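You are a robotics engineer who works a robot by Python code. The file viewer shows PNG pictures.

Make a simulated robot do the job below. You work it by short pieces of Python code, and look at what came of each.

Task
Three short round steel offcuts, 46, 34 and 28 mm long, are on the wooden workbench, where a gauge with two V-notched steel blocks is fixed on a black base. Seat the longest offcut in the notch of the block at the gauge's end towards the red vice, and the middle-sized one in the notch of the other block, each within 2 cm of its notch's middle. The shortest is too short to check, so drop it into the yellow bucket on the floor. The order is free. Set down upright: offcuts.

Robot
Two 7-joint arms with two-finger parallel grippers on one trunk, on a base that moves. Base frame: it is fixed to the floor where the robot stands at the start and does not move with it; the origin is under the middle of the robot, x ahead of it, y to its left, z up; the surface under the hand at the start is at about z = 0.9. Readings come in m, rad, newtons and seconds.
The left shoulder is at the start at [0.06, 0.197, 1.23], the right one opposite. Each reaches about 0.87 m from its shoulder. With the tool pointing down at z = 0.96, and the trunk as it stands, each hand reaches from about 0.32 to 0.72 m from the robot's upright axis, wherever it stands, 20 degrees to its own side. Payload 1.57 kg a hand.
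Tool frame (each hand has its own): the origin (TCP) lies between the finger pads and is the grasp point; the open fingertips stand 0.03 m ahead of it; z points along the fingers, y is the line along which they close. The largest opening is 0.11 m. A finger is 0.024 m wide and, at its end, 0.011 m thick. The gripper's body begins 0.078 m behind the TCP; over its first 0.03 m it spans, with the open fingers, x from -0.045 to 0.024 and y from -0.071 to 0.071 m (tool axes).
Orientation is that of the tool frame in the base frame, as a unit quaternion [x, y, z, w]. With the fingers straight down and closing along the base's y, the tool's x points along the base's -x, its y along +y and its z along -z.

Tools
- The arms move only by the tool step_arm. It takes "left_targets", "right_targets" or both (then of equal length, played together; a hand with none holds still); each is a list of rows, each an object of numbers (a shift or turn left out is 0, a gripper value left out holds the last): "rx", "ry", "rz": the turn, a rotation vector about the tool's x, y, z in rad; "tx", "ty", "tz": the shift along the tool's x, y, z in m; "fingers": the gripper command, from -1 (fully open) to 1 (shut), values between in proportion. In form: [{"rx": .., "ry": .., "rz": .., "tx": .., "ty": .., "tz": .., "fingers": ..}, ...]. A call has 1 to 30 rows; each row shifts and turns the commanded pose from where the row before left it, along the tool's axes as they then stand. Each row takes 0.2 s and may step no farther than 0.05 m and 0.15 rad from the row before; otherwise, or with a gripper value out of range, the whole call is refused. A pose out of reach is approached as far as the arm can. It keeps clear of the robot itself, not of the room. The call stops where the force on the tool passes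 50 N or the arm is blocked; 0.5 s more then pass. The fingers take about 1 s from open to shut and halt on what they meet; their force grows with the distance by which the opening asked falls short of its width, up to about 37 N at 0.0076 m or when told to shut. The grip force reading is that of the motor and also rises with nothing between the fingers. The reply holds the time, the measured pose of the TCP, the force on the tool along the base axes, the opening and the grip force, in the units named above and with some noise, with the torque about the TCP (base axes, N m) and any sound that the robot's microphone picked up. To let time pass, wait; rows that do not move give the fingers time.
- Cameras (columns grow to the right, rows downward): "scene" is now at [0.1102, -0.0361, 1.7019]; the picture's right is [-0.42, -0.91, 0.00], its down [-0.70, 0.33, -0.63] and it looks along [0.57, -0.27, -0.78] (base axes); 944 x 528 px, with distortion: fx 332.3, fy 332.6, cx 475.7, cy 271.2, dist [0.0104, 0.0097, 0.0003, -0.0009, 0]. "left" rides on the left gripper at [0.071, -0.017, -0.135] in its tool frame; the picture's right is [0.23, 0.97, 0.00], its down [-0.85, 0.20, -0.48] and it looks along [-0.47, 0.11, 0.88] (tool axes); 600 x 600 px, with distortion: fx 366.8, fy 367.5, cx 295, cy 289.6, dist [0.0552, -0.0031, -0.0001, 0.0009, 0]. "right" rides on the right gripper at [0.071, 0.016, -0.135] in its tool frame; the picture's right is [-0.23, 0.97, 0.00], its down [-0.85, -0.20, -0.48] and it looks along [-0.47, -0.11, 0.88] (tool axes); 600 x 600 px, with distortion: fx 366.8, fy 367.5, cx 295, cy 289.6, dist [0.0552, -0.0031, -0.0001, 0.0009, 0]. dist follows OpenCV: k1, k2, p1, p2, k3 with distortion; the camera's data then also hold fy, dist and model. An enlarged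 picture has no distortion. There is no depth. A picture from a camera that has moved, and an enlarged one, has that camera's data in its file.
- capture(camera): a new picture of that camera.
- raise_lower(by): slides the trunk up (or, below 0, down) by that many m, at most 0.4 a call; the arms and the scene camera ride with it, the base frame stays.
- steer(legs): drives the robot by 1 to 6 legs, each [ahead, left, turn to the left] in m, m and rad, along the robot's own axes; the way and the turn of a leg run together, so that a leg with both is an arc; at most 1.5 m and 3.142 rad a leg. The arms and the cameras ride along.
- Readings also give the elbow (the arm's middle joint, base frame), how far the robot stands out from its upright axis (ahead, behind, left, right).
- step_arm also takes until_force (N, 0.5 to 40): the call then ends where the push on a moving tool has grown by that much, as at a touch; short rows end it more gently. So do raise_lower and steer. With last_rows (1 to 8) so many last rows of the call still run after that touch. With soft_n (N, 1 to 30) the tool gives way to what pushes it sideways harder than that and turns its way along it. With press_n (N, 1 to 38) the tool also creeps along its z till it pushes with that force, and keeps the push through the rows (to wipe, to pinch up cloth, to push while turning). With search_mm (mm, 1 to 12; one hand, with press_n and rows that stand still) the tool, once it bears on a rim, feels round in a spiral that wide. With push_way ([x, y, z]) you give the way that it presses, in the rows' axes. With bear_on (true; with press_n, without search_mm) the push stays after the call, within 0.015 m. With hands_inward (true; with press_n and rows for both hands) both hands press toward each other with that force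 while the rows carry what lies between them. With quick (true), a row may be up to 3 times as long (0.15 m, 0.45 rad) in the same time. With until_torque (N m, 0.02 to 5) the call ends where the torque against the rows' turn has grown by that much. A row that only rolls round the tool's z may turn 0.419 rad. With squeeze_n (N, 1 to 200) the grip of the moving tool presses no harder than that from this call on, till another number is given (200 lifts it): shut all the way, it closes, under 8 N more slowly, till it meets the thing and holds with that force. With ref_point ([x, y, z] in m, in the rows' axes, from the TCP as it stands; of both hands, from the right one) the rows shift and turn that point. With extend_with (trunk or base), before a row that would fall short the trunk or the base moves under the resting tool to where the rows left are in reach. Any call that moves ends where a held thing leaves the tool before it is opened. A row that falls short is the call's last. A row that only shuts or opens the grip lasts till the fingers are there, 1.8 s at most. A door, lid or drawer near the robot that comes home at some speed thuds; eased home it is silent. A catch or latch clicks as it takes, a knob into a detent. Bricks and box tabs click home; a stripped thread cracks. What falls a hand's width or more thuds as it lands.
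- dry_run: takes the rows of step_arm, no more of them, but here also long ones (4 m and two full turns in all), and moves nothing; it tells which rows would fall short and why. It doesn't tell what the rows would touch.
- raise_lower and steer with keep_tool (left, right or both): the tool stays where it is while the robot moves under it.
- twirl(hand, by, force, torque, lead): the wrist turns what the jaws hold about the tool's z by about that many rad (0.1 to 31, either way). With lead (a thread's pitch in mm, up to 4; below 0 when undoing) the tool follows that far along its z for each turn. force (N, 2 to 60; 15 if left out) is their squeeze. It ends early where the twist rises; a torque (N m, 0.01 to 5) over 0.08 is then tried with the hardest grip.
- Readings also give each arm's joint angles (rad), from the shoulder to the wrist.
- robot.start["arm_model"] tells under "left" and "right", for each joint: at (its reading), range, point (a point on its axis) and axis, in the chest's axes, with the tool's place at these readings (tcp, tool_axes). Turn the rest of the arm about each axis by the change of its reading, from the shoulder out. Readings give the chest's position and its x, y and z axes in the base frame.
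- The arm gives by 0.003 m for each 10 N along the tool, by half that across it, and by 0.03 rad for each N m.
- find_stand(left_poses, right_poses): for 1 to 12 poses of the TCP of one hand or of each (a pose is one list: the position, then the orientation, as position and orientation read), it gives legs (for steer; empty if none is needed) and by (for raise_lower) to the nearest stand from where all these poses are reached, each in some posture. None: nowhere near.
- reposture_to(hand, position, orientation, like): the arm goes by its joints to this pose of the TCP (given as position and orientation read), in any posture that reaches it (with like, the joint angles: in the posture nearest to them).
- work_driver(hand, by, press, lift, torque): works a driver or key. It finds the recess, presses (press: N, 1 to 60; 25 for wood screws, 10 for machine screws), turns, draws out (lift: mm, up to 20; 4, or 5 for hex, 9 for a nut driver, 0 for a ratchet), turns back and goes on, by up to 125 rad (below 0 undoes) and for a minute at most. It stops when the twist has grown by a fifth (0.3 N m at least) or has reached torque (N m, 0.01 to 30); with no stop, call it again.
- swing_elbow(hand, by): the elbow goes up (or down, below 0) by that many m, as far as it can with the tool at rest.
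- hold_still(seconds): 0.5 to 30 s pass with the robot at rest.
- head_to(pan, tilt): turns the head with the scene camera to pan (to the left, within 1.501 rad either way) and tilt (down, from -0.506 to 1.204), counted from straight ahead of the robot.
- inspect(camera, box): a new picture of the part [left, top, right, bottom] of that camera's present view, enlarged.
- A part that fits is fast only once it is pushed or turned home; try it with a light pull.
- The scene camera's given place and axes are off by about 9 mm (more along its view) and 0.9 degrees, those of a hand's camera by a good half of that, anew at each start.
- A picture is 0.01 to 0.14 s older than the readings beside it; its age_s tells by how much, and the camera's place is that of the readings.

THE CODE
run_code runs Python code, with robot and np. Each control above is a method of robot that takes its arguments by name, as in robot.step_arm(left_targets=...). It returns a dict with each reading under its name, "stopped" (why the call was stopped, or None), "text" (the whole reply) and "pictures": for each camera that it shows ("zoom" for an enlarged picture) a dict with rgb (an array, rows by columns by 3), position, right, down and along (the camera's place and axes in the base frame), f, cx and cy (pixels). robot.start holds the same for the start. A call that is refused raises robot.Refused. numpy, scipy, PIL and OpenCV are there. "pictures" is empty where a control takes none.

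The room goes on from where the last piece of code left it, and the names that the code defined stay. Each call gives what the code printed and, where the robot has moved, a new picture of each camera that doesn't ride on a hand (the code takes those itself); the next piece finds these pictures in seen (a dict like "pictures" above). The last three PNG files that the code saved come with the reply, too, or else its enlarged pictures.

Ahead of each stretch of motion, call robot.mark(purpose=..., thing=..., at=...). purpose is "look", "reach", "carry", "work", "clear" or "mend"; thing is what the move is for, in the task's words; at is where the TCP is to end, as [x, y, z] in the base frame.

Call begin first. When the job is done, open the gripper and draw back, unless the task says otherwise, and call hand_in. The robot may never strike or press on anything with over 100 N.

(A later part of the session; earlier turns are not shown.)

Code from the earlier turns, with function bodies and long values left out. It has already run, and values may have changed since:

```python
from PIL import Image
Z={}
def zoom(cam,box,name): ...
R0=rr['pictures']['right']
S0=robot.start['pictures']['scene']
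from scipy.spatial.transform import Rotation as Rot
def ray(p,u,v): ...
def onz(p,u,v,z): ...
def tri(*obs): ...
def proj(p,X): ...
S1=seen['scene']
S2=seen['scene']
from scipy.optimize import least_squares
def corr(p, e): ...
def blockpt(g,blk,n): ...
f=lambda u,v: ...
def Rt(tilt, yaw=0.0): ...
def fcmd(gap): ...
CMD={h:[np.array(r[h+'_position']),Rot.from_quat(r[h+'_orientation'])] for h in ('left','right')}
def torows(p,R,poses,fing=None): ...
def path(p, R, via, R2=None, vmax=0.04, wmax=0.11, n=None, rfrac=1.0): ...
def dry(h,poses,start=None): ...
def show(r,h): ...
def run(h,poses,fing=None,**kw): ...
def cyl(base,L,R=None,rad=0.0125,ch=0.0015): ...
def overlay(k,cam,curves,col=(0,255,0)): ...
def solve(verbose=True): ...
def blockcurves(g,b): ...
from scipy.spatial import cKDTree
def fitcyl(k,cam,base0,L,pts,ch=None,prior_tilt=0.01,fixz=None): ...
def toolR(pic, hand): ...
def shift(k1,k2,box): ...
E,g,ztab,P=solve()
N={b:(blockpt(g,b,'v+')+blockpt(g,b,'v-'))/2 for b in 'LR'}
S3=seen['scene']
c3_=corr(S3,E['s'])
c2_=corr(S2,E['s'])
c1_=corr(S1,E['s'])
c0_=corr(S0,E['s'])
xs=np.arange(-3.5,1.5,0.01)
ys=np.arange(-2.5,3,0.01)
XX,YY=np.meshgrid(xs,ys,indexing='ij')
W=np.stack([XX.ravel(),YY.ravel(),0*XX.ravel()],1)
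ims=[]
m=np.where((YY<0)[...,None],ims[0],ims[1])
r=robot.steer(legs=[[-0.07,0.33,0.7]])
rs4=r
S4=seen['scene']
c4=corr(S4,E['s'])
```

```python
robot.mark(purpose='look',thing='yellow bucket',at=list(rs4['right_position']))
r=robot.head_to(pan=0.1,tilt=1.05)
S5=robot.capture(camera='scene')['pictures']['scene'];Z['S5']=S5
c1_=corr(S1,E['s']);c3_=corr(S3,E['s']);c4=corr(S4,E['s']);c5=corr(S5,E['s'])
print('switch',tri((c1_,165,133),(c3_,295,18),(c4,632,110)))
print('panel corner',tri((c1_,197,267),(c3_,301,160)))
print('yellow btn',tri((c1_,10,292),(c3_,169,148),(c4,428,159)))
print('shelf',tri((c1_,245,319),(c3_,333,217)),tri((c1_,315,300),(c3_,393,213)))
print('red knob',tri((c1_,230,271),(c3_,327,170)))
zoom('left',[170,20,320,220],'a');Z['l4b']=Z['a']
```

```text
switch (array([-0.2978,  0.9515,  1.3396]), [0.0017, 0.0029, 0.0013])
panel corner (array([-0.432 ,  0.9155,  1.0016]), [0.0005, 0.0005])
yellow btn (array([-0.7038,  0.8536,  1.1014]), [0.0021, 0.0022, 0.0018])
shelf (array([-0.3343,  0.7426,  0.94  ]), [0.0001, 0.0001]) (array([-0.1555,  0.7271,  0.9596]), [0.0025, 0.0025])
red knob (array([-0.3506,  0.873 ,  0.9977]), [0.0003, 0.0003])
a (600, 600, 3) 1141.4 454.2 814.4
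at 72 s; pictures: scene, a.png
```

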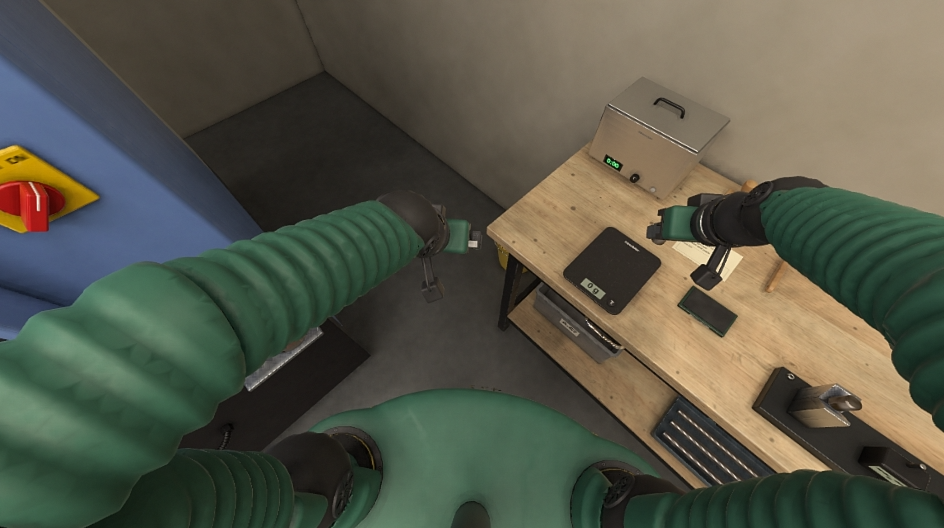

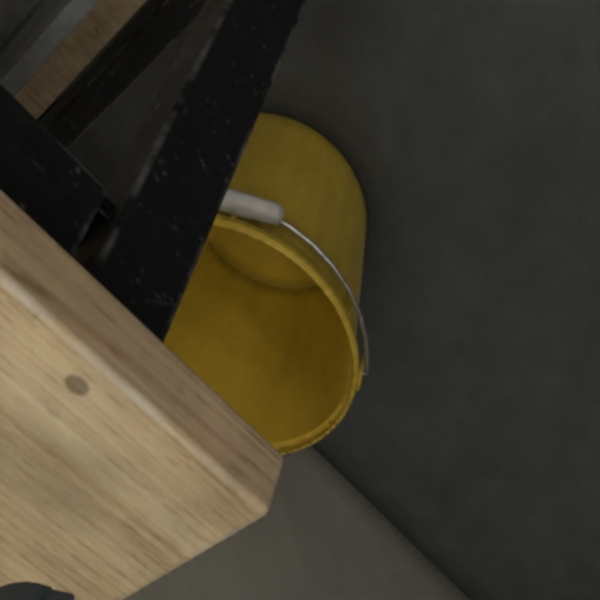

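```python
def fitbucket(obs,x0=(0.72,0.89,0.25,0.13,0.10)):
    t=np.linspace(0,2*np.pi,1500)
    def res(x):
        o=[]
        for k,cam,kind,pp in obs:
            rad,h=(x[3],x[2]) if kind=='rim' else (x[4],0.005)
            uv=proj(corr(Z[k],E[cam]),np.stack([x[0]+rad*np.cos(t),x[1]+rad*np.sin(t),h+0*t],1));pp=np.array(pp,float)
            d,j=cKDTree(uv).query(pp);j=np.clip(j,1,len(t)-2);tg=uv[j+1]-uv[j-1];tg/=np.linalg.norm(tg,axis=1)[:,None];dd=pp-uv[j]
            o+=list((dd[:,0]*tg[:,1]-dd[:,1]*tg[:,0])/3)
        return np.array(o)
    s=least_squares(res,x0,x_scale=0.01);print('bucket x,y,h,R,r',s.x,np.sqrt(np.diag(np.linalg.inv(s.jac.T@s.jac))),s.cost);return s.x
BK=[('l4b','l','rim',[(215,215),(260,227),(310,262),(345,310),(360,360),(352,405),(325,440),(285,454)]),('l4b','l','base',[(262,113),(300,121),(340,155),(362,195)]),
('s4a','s','rim',[(467,420),(467,360),(480,315),(505,287),(545,271)]),('s4a','s','base',[(348,385),(352,350),(370,322),(395,310)])]
bk=fitbucket(BK)
print('shelf',tri((c1_,315,300),(c3_,393,213),(c5,322,333)),tri((c1_,245,319),(c3_,333,217),(c5,247,390)))
print('lathe base corner',onz(c5,370,354,0),'bench corner',onz(c5,487,229,0.9),'far',onz(c5,588,146,0.9),'leg foot',onz(c5,503,329,0),'wall',onz(c5,324,71,0),onz(c5,500,208,0))
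zoom('scene',[200,280,400,440],'a');Z['s5a']=Z['a']
zoom('scene',[440,190,640,380],'b');Z['s5b']=Z['b']
Image.fromarray(S1['rgb'][200:380,180:400]).resize((880,720),Image.BICUBIC).save('c.png')
```

```text
bucket x,y,h,R,r [0.7589 0.9065 0.2593 0.1442 0.1062] [0.006  0.0022 0.0069 0.0027 0.0053] 1.5126107295385143
shelf (array([-0.1902,  0.8267,  0.8448]), [0.0032, 0.004, 0.0019]) (array([-0.3934,  0.8362,  0.8315]), [0.0006, 0.0043, 0.0044])
lathe base corner [-0.1853  1.0379  0.    ] bench corner [0.3151 0.7353 0.9   ] far [0.7877 0.7397 0.9   ] leg foot [0.3918 0.663  0.    ] wall [0.9239 3.2506 0.    ] [0.9516 1.2301 0.    ]
a (523, 944, 3) 1091.8 1042.4 -28.5
b (523, 944, 3) 916.6 295.1 223.6
at 72 s; pictures: a.png, b.png, c.png
```

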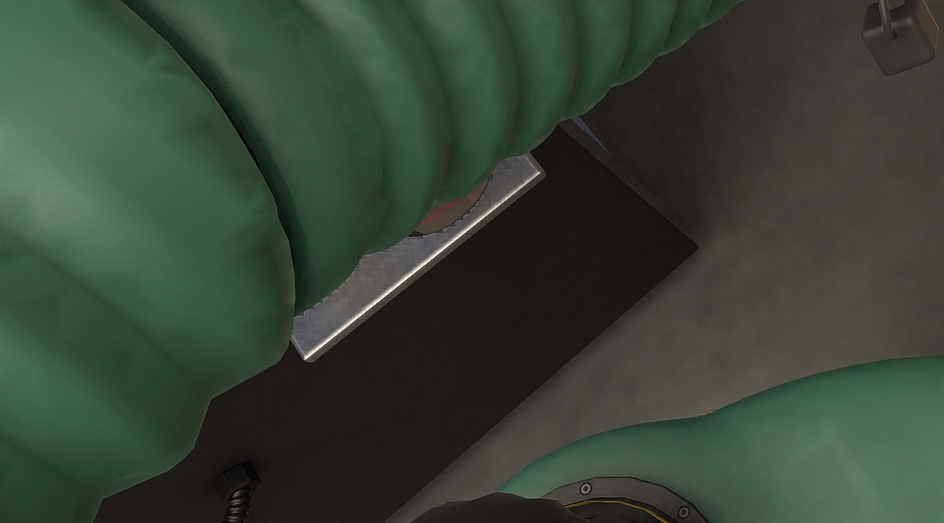

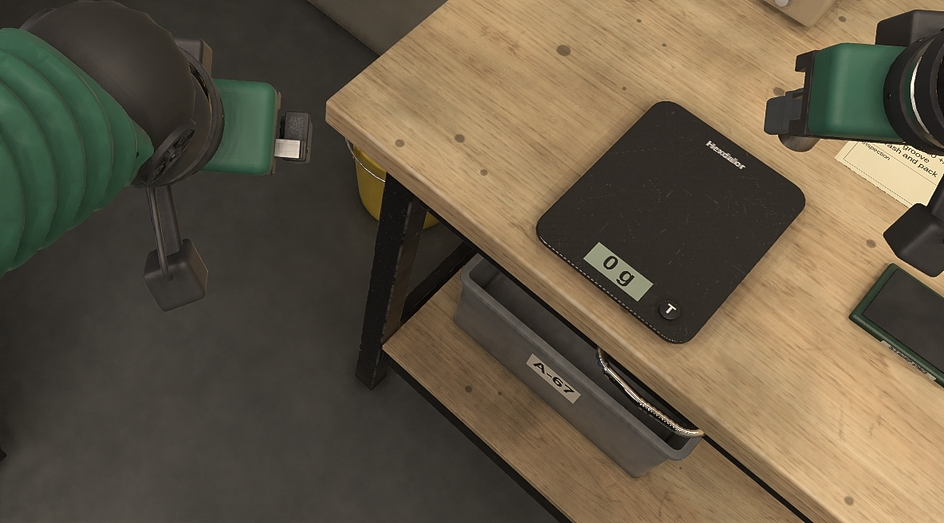

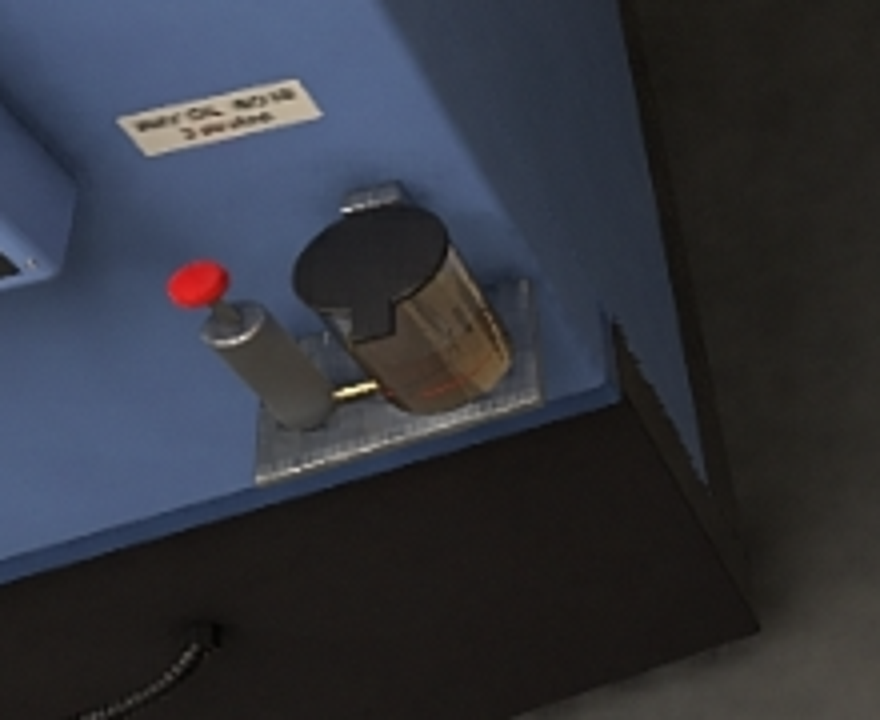

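```python
cr=corr(R0,E['r'])
print('wheel',[onz(cr,u,v,0.07) for u,v in ((283,75),(303,70),(279,27),(445,30),(458,10))])
print('column',[onz(cr,u,v,0.3) for u,v in ((330,10),(350,30),(400,25),(435,10))])
print('chest',[onz(c3_,u,v,1.15)[:2] for u,v in ((250,515),(285,440),(340,380),(400,356),(540,400),(585,500))],[onz(c0_,u,v,1.15)[:2] for u,v in ((400,500),(450,465),(520,455))])
Image.fromarray(R0['rgb'][0:130,240:500]).resize((1040,520),Image.BICUBIC).save('a.png')
def rectd(pt,x,y,th,hx,hy):
    c,s=np.cos(th),np.sin(th);d=np.array(pt)-[x,y];a=abs(d[0]*c+d[1]*s)-hx;b=abs(-d[0]*s+d[1]*c)-hy
    return np.hypot(max(a,0),max(b,0)) if max(a,b)>0 else max(a,b)
def loc(x,y,th,a,l): return np.array([x+a*np.cos(th)-l*np.sin(th),y+a*np.sin(th)+l*np.cos(th)])
def clear(x,y,th):
    o={}
    o['base-bench']=min(rectd((0.39,yy),x,y,th,0.29,0.27) for yy in np.linspace(-0.5,0.68,40))
    o['base-lathe']=min(rectd((xx,1.035),x,y,th,0.29,0.27) for xx in np.linspace(-0.8,-0.18,20))
    dl=lambda p_:np.hypot(max(p_[0]+0.16,0),max(0.94-p_[1],0))
    o['Lshoulder']=dl(loc(x,y,th,0.04,0.18))-0.11
    o['Larm']=min(dl(loc(x,y,th,a,l))-rr_ for a,l,rr_ in ((0.06,0.19,0.07),(0.2,0.14,0.06),(0.32,0.1,0.06),(0.42,0.1,0.11)))
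    o['col-bench']=np.hypot(max(0.315-x,0),max(y-0.737,0))-0.17
    o['col-oiler']=np.hypot(x+0.19,y-0.83)-0.17
    return o
best=[]
for th in np.arange(0.8,1.6,0.05):
  for x_ in np.arange(-0.05,0.15,0.01):
    for y_ in np.arange(0.5,0.8,0.01):
        c_=min(clear(x_,y_,th).values())
        if c_>0.065: sh=loc(x_,y_,th,0.06,-0.197);best.append((np.linalg.norm(sh-bk[:2])-0.5*sh[1],x_,y_,th,c_,*sh))
best.sort();print(np.array(best[:8]))
```

```text
wheel [array([ 0.2885, -0.2386,  0.07  ]), array([ 0.2891, -0.1796,  0.07  ]), array([ 0.1796, -0.2241,  0.07  ]), array([0.2875, 0.2151, 0.07  ]), array([0.2525, 0.248 , 0.07  ])]
column [array([ 0.2013, -0.1052,  0.3   ]), array([ 0.2451, -0.0673,  0.3   ]), array([0.2615, 0.0414, 0.3   ]), array([0.2532, 0.1163, 0.3   ])]
chest [array([-0.2503,  0.063 ]), array([-0.2276,  0.146 ]), array([-0.1629,  0.2246]), array([-0.072 ,  0.2566]), array([0.1435, 0.1763]), array([0.1824, 0.0508])] [array([0.1922, 0.0338]), array([ 0.2021, -0.042 ]), array([ 0.1723, -0.1386])]
[[0.2719 0.03   0.62   1.35   0.0681 0.2354 0.6354]
 [0.2815 0.03   0.61   1.35   0.0659 0.2354 0.6254]
 [0.2902 0.02   0.62   1.3    0.0657 0.2259 0.6251]
 [0.2999 0.02   0.61   1.3    0.0678 0.2259 0.6151]
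 [0.3087 0.01   0.61   1.3    0.0735 0.2159 0.6151]
 [0.3098 0.02   0.6    1.3    0.0651 0.2259 0.6051]
 [0.3175 0.     0.61   1.3    0.066  0.2059 0.6151]
 [0.3185 0.01   0.6    1.3    0.0748 0.2159 0.6051]]
at 72 s; pictures: a.png
```

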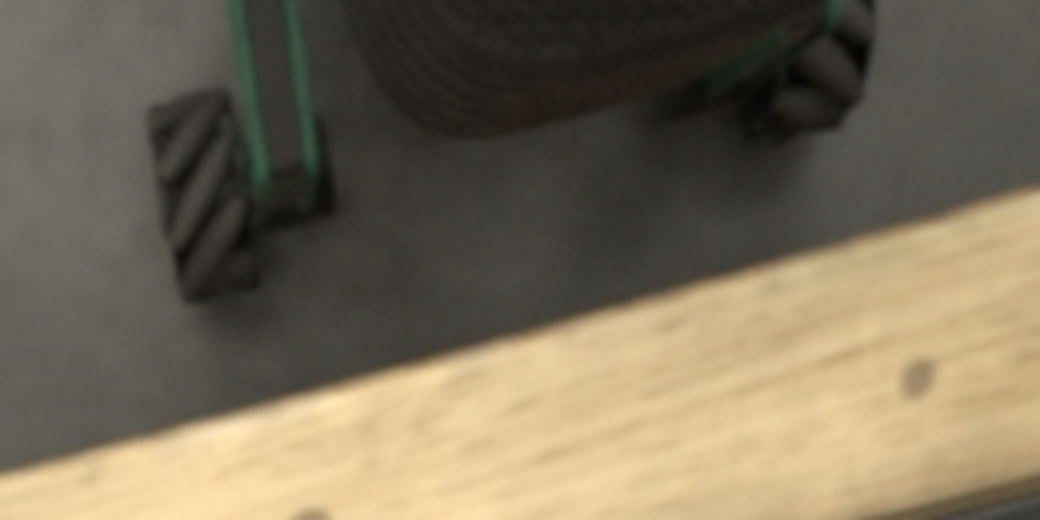

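```python
def clear(x,y,th):
    o={}
    o['base-bench']=min(rectd((0.385,yy),x,y,th,0.29,0.25) for yy in np.linspace(-0.5,0.68,120))
    o['base-lathe']=min(rectd((xx,1.035),x,y,th,0.29,0.25) for xx in np.linspace(-0.8,-0.18,20))
    dl=lambda p_:np.hypot(max(p_[0]+0.17,0),max(0.955-p_[1],0))
    o['chest']=dl((x,y))-0.265
    o['Larm']=min(dl(loc(x,y,th,a,l))-rr_ for a,l,rr_ in ((0.06,0.19,0.07),(0.2,0.14,0.06),(0.32,0.1,0.06),(0.42,0.1,0.11)))
    o['col-bench']=np.hypot(max(0.315-x,0),max(y-0.737,0))-0.17
    o['col-oiler']=np.hypot(x+0.19,y-0.83)-0.17
    return o
def leg_for(s,e):
    w=e[2]-s[2];d=np.array(e[:2])-s[:2];thm=s[2]+w/2;k=1 if abs(w)<1e-6 else (w/2)/np.sin(w/2)
    return [float(k*(d[0]*np.cos(thm)+d[1]*np.sin(thm))),float(k*(-d[0]*np.sin(thm)+d[1]*np.cos(thm))),float(w)]
def along(s,legs):
    s=np.array(s,float);out=[]
    for a,l,w in legs:
        for i in range(40):
            th=s[2]+w/80;s=s+[(a*np.cos(th)-l*np.sin(th))/40,(a*np.sin(th)+l*np.cos(th))/40,w/40];out.append(s)
    return out
s0=np.array(r['robot x, y, heading'])
for way in ([(0.05,0.70,1.25)],[(0.03,0.70,1.3)],[(0.03,0.69,1.35)],[(-0.06,0.47,1.2),(0.05,0.70,1.25)]):
    pts=[s0]+[np.array(w_) for w_ in way];legs=[leg_for(a_,b_) for a_,b_ in zip(pts,pts[1:])];tr=along(s0,legs);cs=[clear(*t_) for t_ in tr]
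    print(np.array(legs),tr[-1],{k:round(float(min(c_[k] for c_ in cs)),3) for k in cs[0]})
```

```text
[[0.4762 0.0557 0.559 ]] [0.05 0.7  1.25] {'base-bench': 0.022, 'base-lathe': 0.074, 'chest': 0.072, 'Larm': 0.08, 'col-bench': 0.095, 'col-oiler': 0.103}
[[0.4675 0.061  0.609 ]] [0.03 0.7  1.3 ] {'base-bench': 0.039, 'base-lathe': 0.042, 'chest': 0.059, 'Larm': 0.061, 'col-bench': 0.115, 'col-oiler': 0.086}
[[0.4615 0.0441 0.659 ]] [0.03 0.69 1.35] {'base-bench': 0.042, 'base-lathe': 0.03, 'chest': 0.067, 'Larm': 0.054, 'col-bench': 0.115, 'col-oiler': 0.091}
[[ 0.22    0.0215  0.509 ]
 [ 0.2537 -0.0255  0.05  ]] [0.05 0.7  1.25] {'base-bench': 0.074, 'base-lathe': 0.072, 'chest': 0.072, 'Larm': 0.068, 'col-bench': 0.095, 'col-oiler': 0.103}
at 72 s; pictures: none, as the robot has not moved
```

```python
robot.mark(purpose='carry',thing='shortest offcut',at=[0.735,0.915,0.60])
r=robot.steer(legs=legs);print(r['text']);rs6=r
Z['R6']=robot.capture(camera='right')['pictures']['right'];Z['L6']=robot.capture(camera='left')['pictures']['left']
Image.fromarray(np.hstack([Z['L6']['rgb'],Z['R6']['rgb']])).save('a.png')
```

```text
clock: 76.1
left_position: [0.0893, 1.154, 1.178]
left_orientation: [-0.571, 0.779, 0.151, 0.21]
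left_contact_force: [0.4, -0.1, -0.5]
left_wrist_torque: [0.01, 0.01, 0.02]
left_finger_gap: 0.11
left_grip_force: 0.1
left_joint angles: [-0.014, -0.112, 0.326, 2.3, -0.307, 0.468, 0.602]
left_elbow: [-0.1144, 0.8174, 1.542]
right_position: [0.4878, 1.0847, 1.1785]
right_orientation: [-0.568, 0.781, 0.15, 0.211]
right_contact_force: [-0.3, 0.0, -1.0]
right_wrist_torque: [-0.03, -0.02, -0.03]
right_finger_gap: 0.0242
right_grip_force: 21.3
right_joint angles: [0.763, 0.077, 0.469, 2.105, 0.248, 0.476, -0.501]
right_elbow: [0.2938, 0.7382, 1.5391]
trunk travel left (down, up): [-0.725, 0.265]
robot x, y, heading: [0.0448, 0.708, 1.256]
stands out: [0.526, 0.323, 0.291, 0.356]
chest position: [0.0467, 0.7052, 1.228]
chest axes: [[0.3132, 0.9497, -0.0026], [-0.9497, 0.3132, 0.0007], [0.0015, 0.0023, 1.0]]
head pan, tilt: [0.099, 1.052]
at 76 s; pictures: scene, a.png
```

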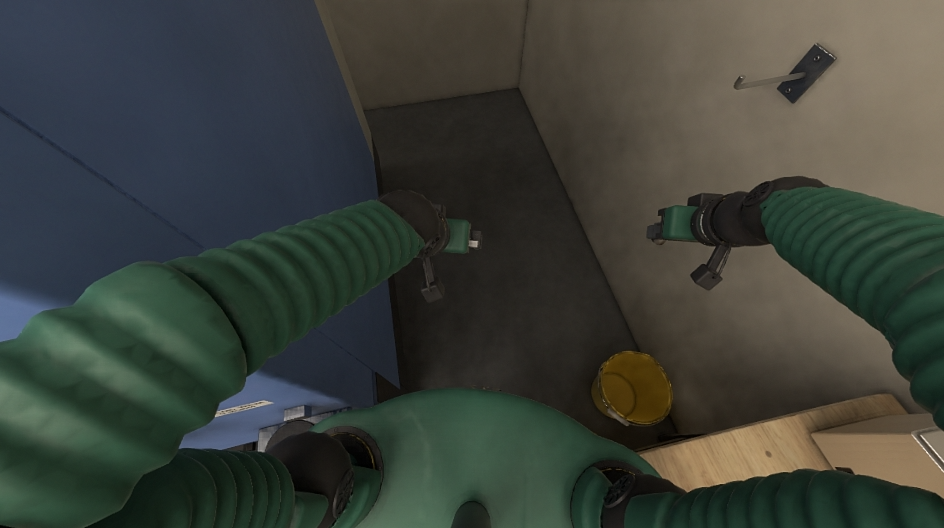

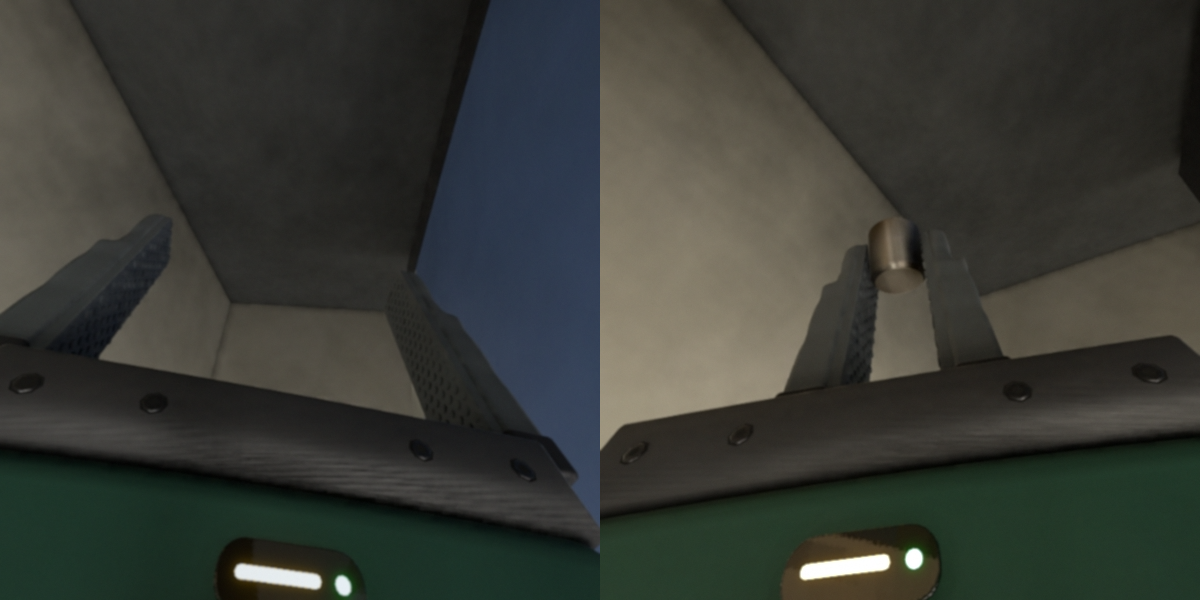

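```python
Z['S6']=seen['scene'];c6=corr(Z['S6'],E['s'])
zoom('scene',[575,335,700,440],'a');Z['s6a']=Z['a']
t_=np.linspace(0,2*np.pi,100)
circ=lambda b,rad,h:np.stack([b[0]+rad*np.cos(t_),b[1]+rad*np.sin(t_),h+0*t_],1)
Image.fromarray(overlay('s6a','s',[circ(bk,bk[3],bk[2]),circ(bk,bk[4],0.005)])).save('a.png')
print('bench end',onz(c6,645,452,0.9),onz(c6,890,394,0.9),'cleaner',onz(c6,811,433,0.9),onz(c6,911,432,1.1))
AM=robot.start['arm_model']['right']
def fk(q,rd):
    pts=[np.array(p_) for p_ in AM['point']]+[np.array(AM['tcp'])];ax=[np.array(a_) for a_ in AM['axis']];T=np.array(AM['tool_axes'])
    for i in range(7):
        Ri=Rot.from_rotvec(ax[i]/np.linalg.norm(ax[i])*(q[i]-AM['at'][i]))
        for j in range(i+1,8): pts[j]=pts[i]+Ri.apply(pts[j]-pts[i])
        for j in range(i+1,7): ax[j]=Ri.apply(ax[j])
        T=Ri.apply(T)
    C=np.array(rd['chest axes']);return np.array(pts)@C+rd['chest position'],T@C
pts,T=fk(rs6['right_joint angles'],rs6);print(pts,T)
CMD['right']=[np.array(rs6['right_position']),Rot.from_quat(rs6['right_orientation'])]
for z_ in (0.56,0.60,0.64):
  for tl in (20,28):
    RD=Rt(np.radians(tl),0.45);print(z_,tl,end=' ');dry('right',[(np.array([0.70,0.97,0.9]),RD),(np.array([0.735,0.92,z_]),RD)])
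```

```text
a (523, 944, 3) 1662.2 -333.5 -316.5
bench end [0.4135 0.7438 0.9   ] [0.9652 0.7499 0.9   ] cleaner [0.7583 0.7123 0.9   ] [0.7236 0.7167 1.1   ]
[[0.2515 0.698  1.1288]
 [0.2515 0.698  1.2288]
 [0.2579 0.7014 1.3217]
 [0.2931 0.7383 1.5361]
 [0.3508 0.822  1.5092]
 [0.4472 0.966  1.3899]
 [0.4584 0.9992 1.3293]
 [0.486  1.0813 1.1795]] [[-0.2661 -0.8238 -0.5006]
 [-0.9507  0.3102 -0.005 ]
 [ 0.1594  0.4746 -0.8657]]
0.56 20 every row is in reach
0.56 28 every row is in reach
0.6 20 every row is in reach
0.6 28 every row is in reach
0.64 20 every row is in reach
0.64 28 every row is in reach
at 76 s; pictures: scene, a.png
```

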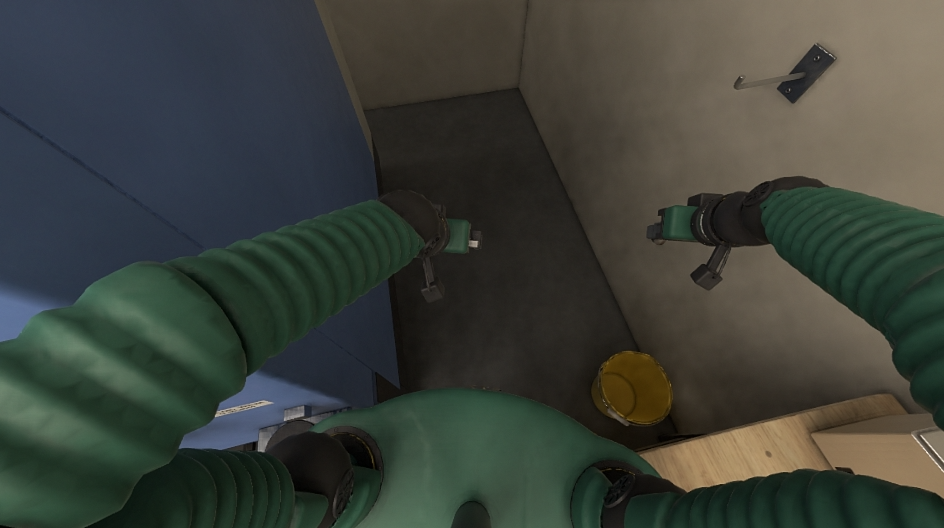

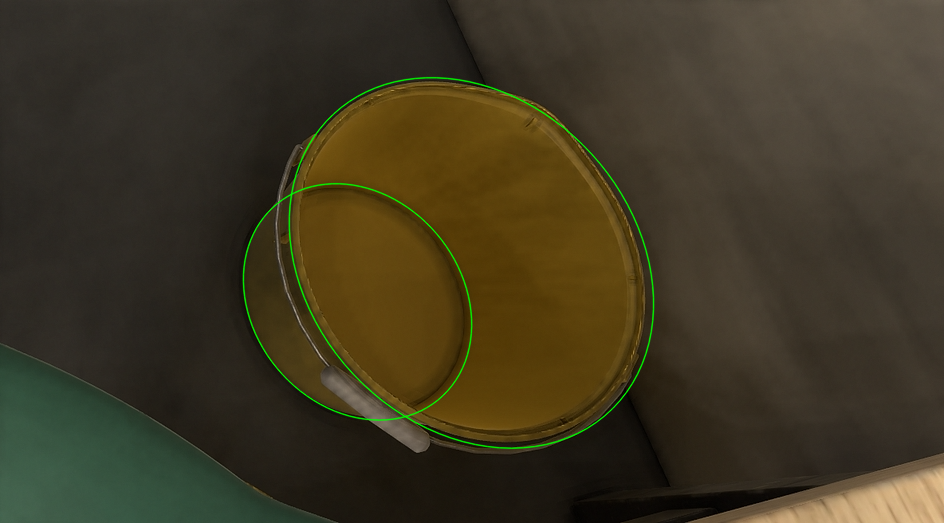

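```python
def ik(q0,p,R,rd):
    rng=np.array(AM['range'])
    def res(q):
        pts,T=fk(q,rd);Rm=Rot.from_matrix(T.T)
        return np.r_[(pts[-1]-p)*100,(Rm*R.inv()).as_rotvec()*30,(q-q0)*0.3]
    return least_squares(res,np.clip(q0,rng[:,0]+1e-3,rng[:,1]-1e-3),bounds=(rng[:,0],rng[:,1])).x
def boxd(X,lo,hi): return np.linalg.norm(np.maximum(np.maximum(np.array(lo)-X,X-np.array(hi)),0),axis=1)
def armclear(q,rd):
    pts,T=fk(q,rd);seg=lambda a,b:a+np.linspace(0,1,25)[:,None]*(b-a)
    X=np.vstack([seg(pts[1],pts[3]),seg(pts[3],pts[4]),seg(pts[4],pts[5]),seg(pts[5],pts[7]-0.08*T[2])])
    H=np.array([pts[7]+np.array(v)@T for v in ([0.09,0.016,-0.135],[0,0.1,-0.1],[0,-0.1,-0.1])])
    f=lambda X:min(boxd(X,(0.315,-0.7,0.85),(1,0.748,0.9)).min(),boxd(X,(0.70,0.4,0.9),(1,0.73,1.12)).min())
    return round(f(X),3),round(f(H),3),pts[3]
for z_,tl in ((0.56,18),(0.58,20),(0.60,20)):
    RD=Rt(np.radians(tl),0.5);D=np.array([0.738,0.93,z_]);p,R=CMD['right']
    poses=path(p,R,[[0.62,1.06,1.12],[0.72,0.98,0.85],D],RD,vmax=0.045,rfrac=0.8)
    q=np.array(rs6['right_joint angles']);cl=[]
    for p_,R_ in poses: q=ik(q,p_,R_,rs6);cl.append(armclear(q,rs6))
    print(z_,len(poses),[c_[0] for c_ in cl[-8:]],min(c_[1] for c_ in cl),cl[-1][2],q);dry('right',poses)
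```

```text
0.56 24 [np.float64(0.173), np.float64(0.162), np.float64(0.151), np.float64(0.139), np.float64(0.125), np.float64(0.107), np.float64(0.102), np.float64(0.101)] 0.116 [0.4567 0.7937 1.0131] [ 0.8007  2.2182 -0.0969  0.2282  0.1905  0.3686 -0.1434]
right hand would fall short: row 23 (row 23: the arm is stretched; short by 0.01 m and 0.0 rad; the last pose is in reach with the trunk moved by -0.1 m; with extend_with the robot looks for a place from which the rows are in reach)
0.58 23 [np.float64(0.176), np.float64(0.165), np.float64(0.153), np.float64(0.142), np.float64(0.132), np.float64(0.123), np.float64(0.116), np.float64(0.113)] 0.112 [0.4791 0.806  1.0436] [ 0.802   2.0905 -0.0505  0.4506  0.1979  0.2547 -0.1998]
every row is in reach
0.6 23 [np.float64(0.18), np.float64(0.168), np.float64(0.157), np.float64(0.147), np.float64(0.137), np.float64(0.13), np.float64(0.125), np.float64(0.123)] 0.11 [0.502  0.8152 1.0828] [ 0.8134  1.942  -0.0085  0.699   0.1789  0.1538 -0.2287]
every row is in reach
at 76 s; pictures: scene
```

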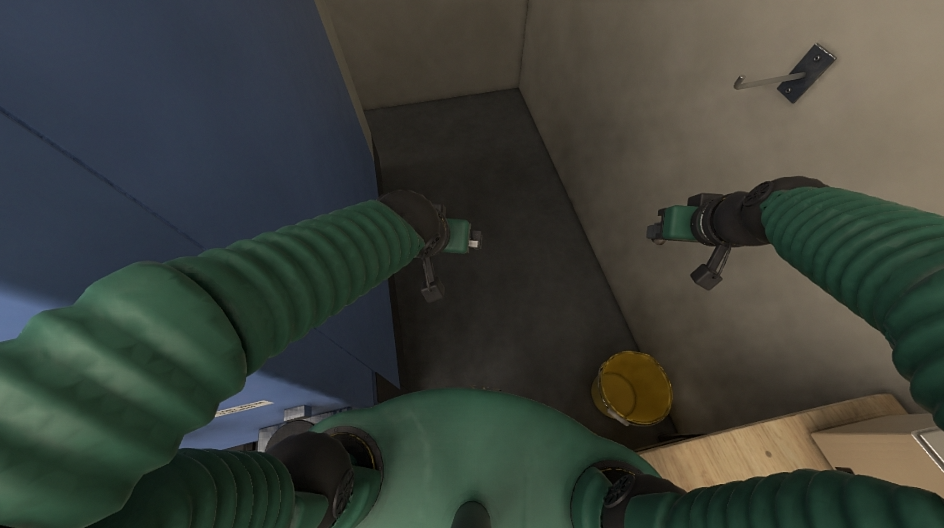

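```python
RD=Rt(np.radians(20),0.5);D=np.array([0.738,0.928,0.59]);p,R=CMD['right'];back=(p.copy(),R)
poses=path(p,R,[[0.62,1.06,1.12],[0.72,0.98,0.85],D],RD,vmax=0.042,rfrac=0.8);print(len(poses))
robot.mark(purpose='carry',thing='shortest offcut',at=list(D))
r=run('right',poses);print(r['right_elbow'],armclear(r['right_joint angles'],r));rd7=r
Z['R7']=robot.capture(camera='right')['pictures']['right']
pp=np.array(r['right_position'])+Rot.from_quat(r['right_orientation']).apply([0.008,0,0.026])
Image.fromarray(overlay('R7','r',[circ(bk,bk[3],bk[2]),circ(pp,0.0125,0.005),circ(pp,0.0125,0.26)])).save('a.png');print(pp)
```

```text
25
t 82.2 stopped None right p [0.7369, 0.9268, 0.5892] q [-0.244, 0.955, 0.045, 0.165] F [0.5, -0.2, -0.1] T [0.0, -0.01, -0.02] gap 0.0242 grip 21.8 chest z 1.229
 err [-0.0011 -0.0012 -0.0008] [0.0021 0.0074 0.0012]
[0.4969, 0.8109, 1.0724] (np.float64(0.115), np.float64(0.18), array([0.501 , 0.8085, 1.074 ]))
[0.7379 0.9275 0.562 ]
at 82 s; pictures: scene, a.png
```

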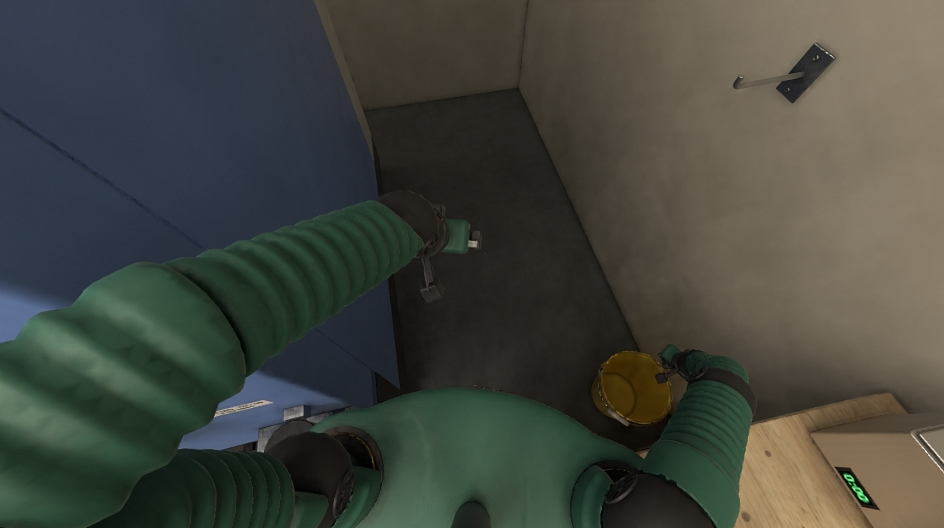

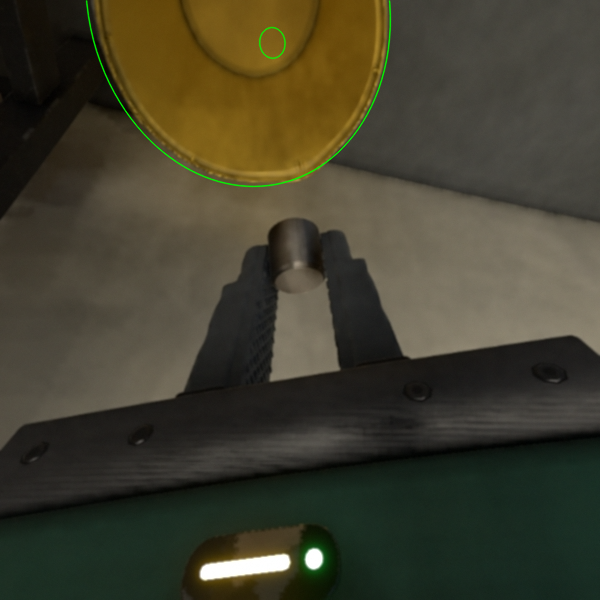

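```python
robot.mark(purpose='clear',thing='shortest offcut',at=list(D))
r=run('right',[tuple(CMD['right'])]*5,-1.0);print(r['text'])
Z['R8']=robot.capture(camera='right')['pictures']['right'];Image.fromarray(Z['R8']['rgb']).save('a.png')
zoom('scene',[575,335,700,440],'b');Z['s8a']=Z['b']
```

```text
t 83.9 stopped None right p [0.7357, 0.9273, 0.59] q [-0.245, 0.954, 0.044, 0.167] F [0.0, -0.3, -0.6] T [-0.03, -0.02, 0.03] gap 0.1101 grip 0.1 chest z 1.229
 err [-0.0023 -0.0007  0.    ] [0.0009 0.0027 0.0031]
clock: 83.9
left_position: [0.0894, 1.1523, 1.1785]
left_orientation: [-0.572, 0.779, 0.151, 0.21]
left_contact_force: [-0.3, 0.2, 0.4]
left_mean force: [0.26, 0.02, 0.13]
left_wrist_torque: [0.01, 0.0, -0.01]
left_finger_gap: 0.11
left_grip_force: 0.1
left_joint angles: [-0.014, -0.113, 0.325, 2.302, -0.304, 0.466, 0.597]
left_elbow: [-0.1151, 0.817, 1.5412]
right_position: [0.7357, 0.9273, 0.59]
right_orientation: [-0.245, 0.954, 0.044, 0.167]
right_contact_force: [0.0, -0.3, -0.6]
right_mean force: [0.1, 0.07, -0.13]
right_wrist_torque: [-0.03, -0.02, 0.03]
right_finger_gap: 0.1101
right_grip_force: 0.1
right_joint angles: [0.824, 1.976, 0.005, 0.661, 0.148, 0.157, -0.216]
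right_elbow: [0.4971, 0.8131, 1.0753]
right joints allow a turn about the tool's z of: [3.84, -3.665]
trunk travel left (down, up): [-0.725, 0.265]
robot x, y, heading: [0.0449, 0.708, 1.254]
stands out: [0.49, 0.323, 0.291, 0.648]
chest position: [0.0489, 0.7037, 1.229]
chest axes: [[0.3132, 0.9497, -0.0016], [-0.9497, 0.3132, 0.0017], [0.0021, 0.001, 1.0]]
head pan, tilt: [0.099, 1.052]
heard: thud
b (523, 944, 3) 1662.2 -333.5 -316.5
at 84 s; pictures: scene, a.png, b.png
```

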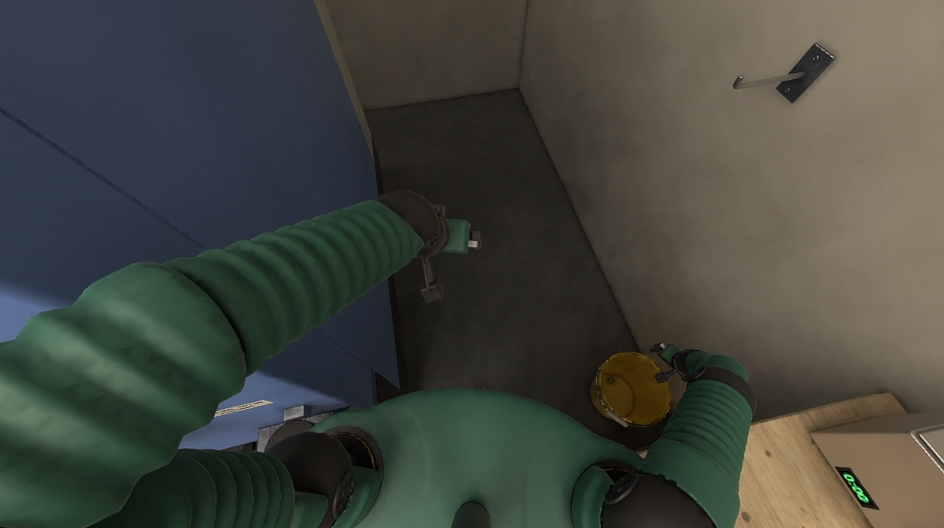

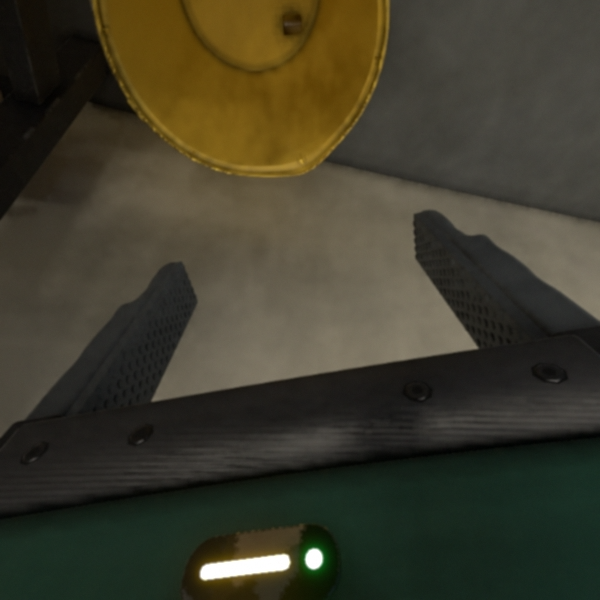

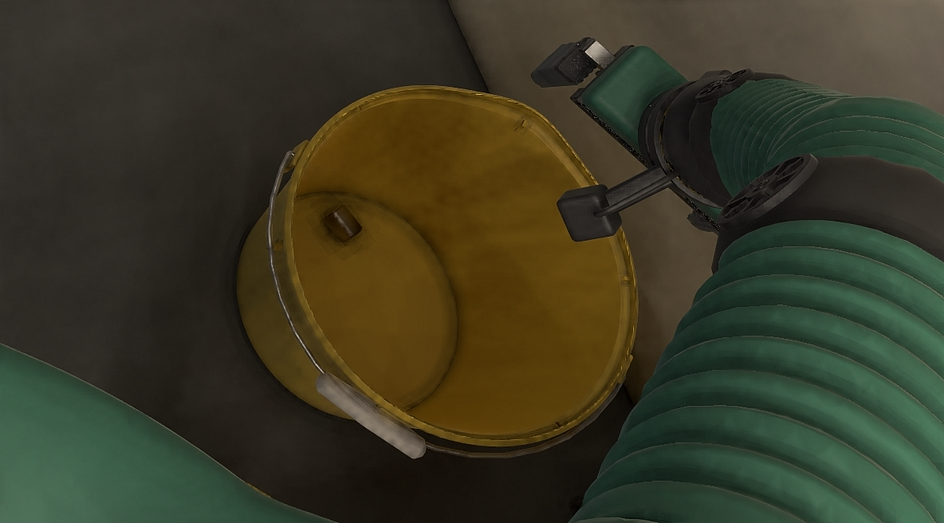

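```python
print('bucket shift px',shift('s6a','s8a',(310,355,440,460)),'wall line',shift('s6a','s8a',(430,5,510,70)))
p,R=CMD['right'];up=np.array([0.56,1.04,1.05]);RU=Rt(np.radians(28),1.0)
poses=path(p,R,[[0.72,0.98,0.82],[0.65,1.03,1.0],up],RU,vmax=0.045)
q=np.array(r['right_joint angles']);cl=[]
for p_,R_ in poses: q=ik(q,p_,R_,r);cl.append(armclear(q,r))
print(min(c_[0] for c_ in cl),min(c_[1] for c_ in cl));dry('right',poses)
robot.mark(purpose='clear',thing='shortest offcut',at=list(up))
r=run('right',poses)
zoom('scene',[575,335,700,440],'b');Z['s9a']=Z['b']
x_,y_,th=r['robot x, y, heading']
for b in 'LR':
    d=N[b]-[x_,y_,0];v=Rot.from_euler('z',-th).apply(d)+[0,0,0.04];print(b,proj(corr(S2,E['s']),v))
```

```text
bucket shift px (-6.46, 5.31, 0.951) wall line (5.96, 13.04, 0.979)
0.119 0.113
every row is in reach
t 87.8 stopped None right p [0.5581, 1.0393, 1.052] q [-0.463, 0.854, 0.113, 0.21] F [-0.2, -0.5, 0.6] T [0.03, 0.0, 0.01] gap 0.1101 grip 0.0 chest z 1.2288
 err [-0.0019 -0.0007  0.002 ] [-0.0069  0.0027 -0.0068]
b (523, 944, 3) 1662.2 -333.5 -316.5
L [[748.528  300.6371]]
R [[839.0562 280.096 ]]
at 88 s; pictures: scene, b.png
```

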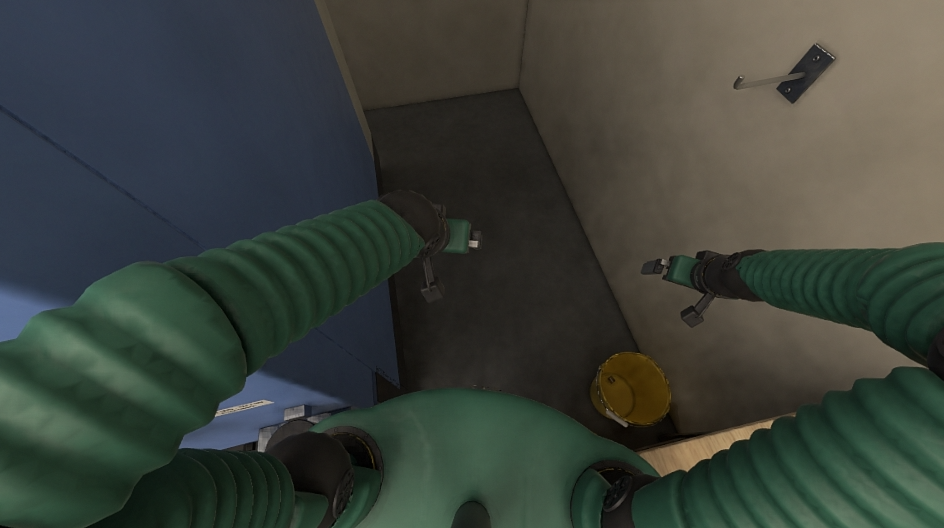

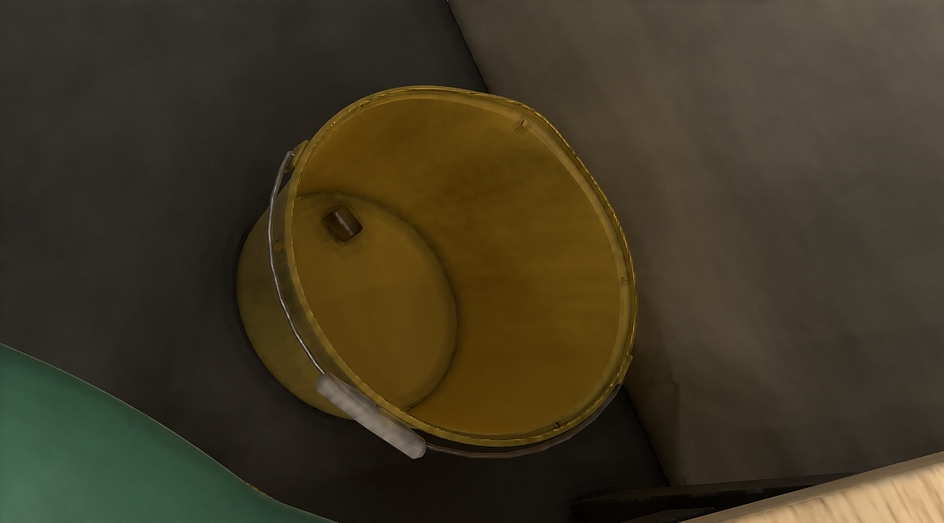

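```python
robot.mark(purpose='look',thing='longest and middle-sized offcuts',at=list(up))
r=robot.head_to(pan=-1.5,tilt=0.85)
zoom('scene',[715,255,875,345],'a');Z['sF']=Z['a']
cur=[]
for b,L_ in (('L',0.034),('R',0.046)): cur+=cyl(N[b]+[0,0,0.0125],L_,ch=0.002)[1:3]+blockcurves(g,b)[:2]
Image.fromarray(overlay('sF','s',cur)).save('b.png')
```

```text
a (523, 944, 3) 1947.2 -1360.8 94.4
at 90 s; pictures: scene, a.png, b.png
```

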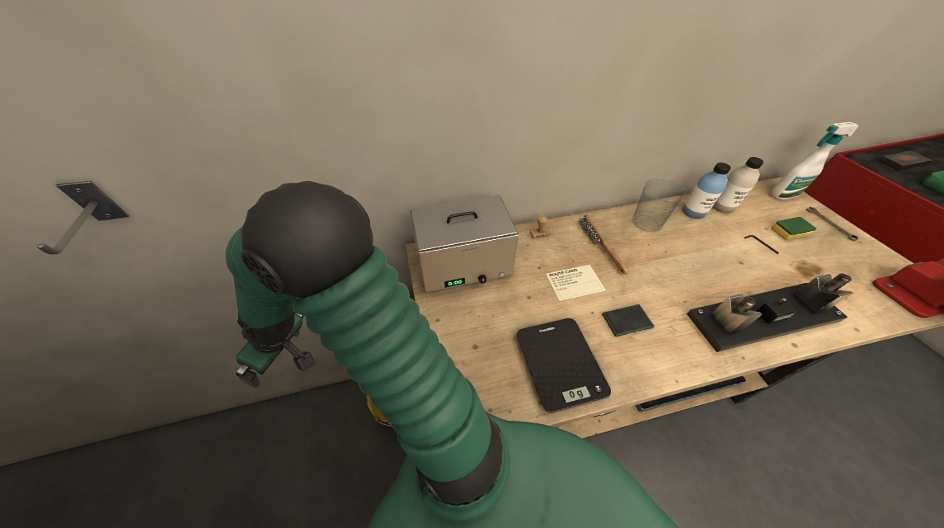

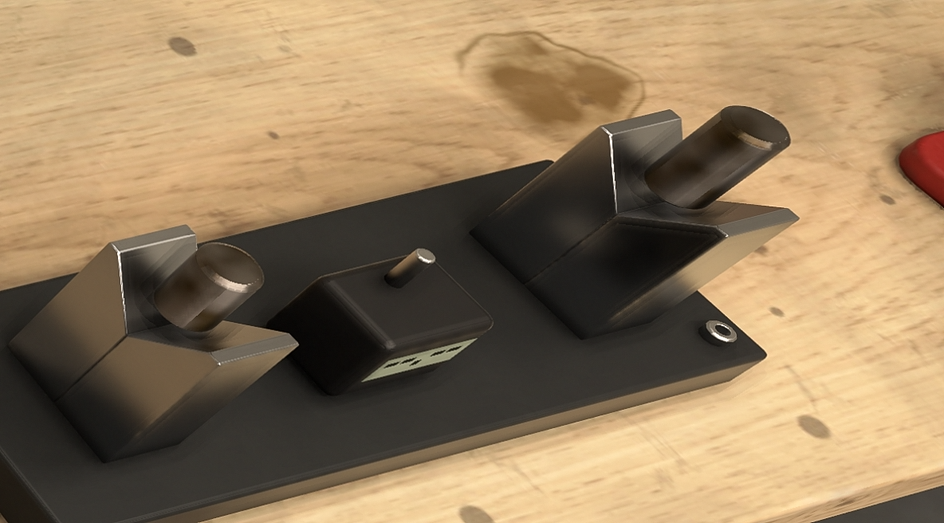

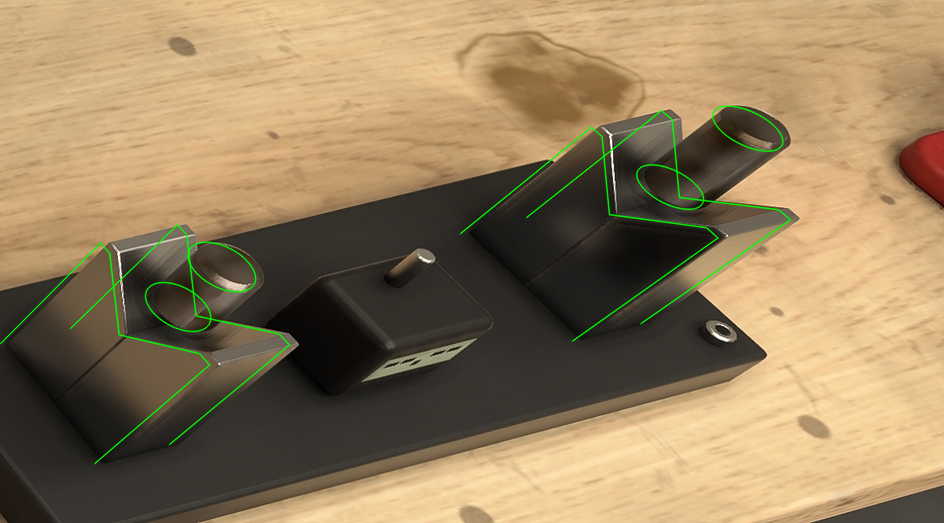

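Request:
hand_in()

```text
Handed in.
```

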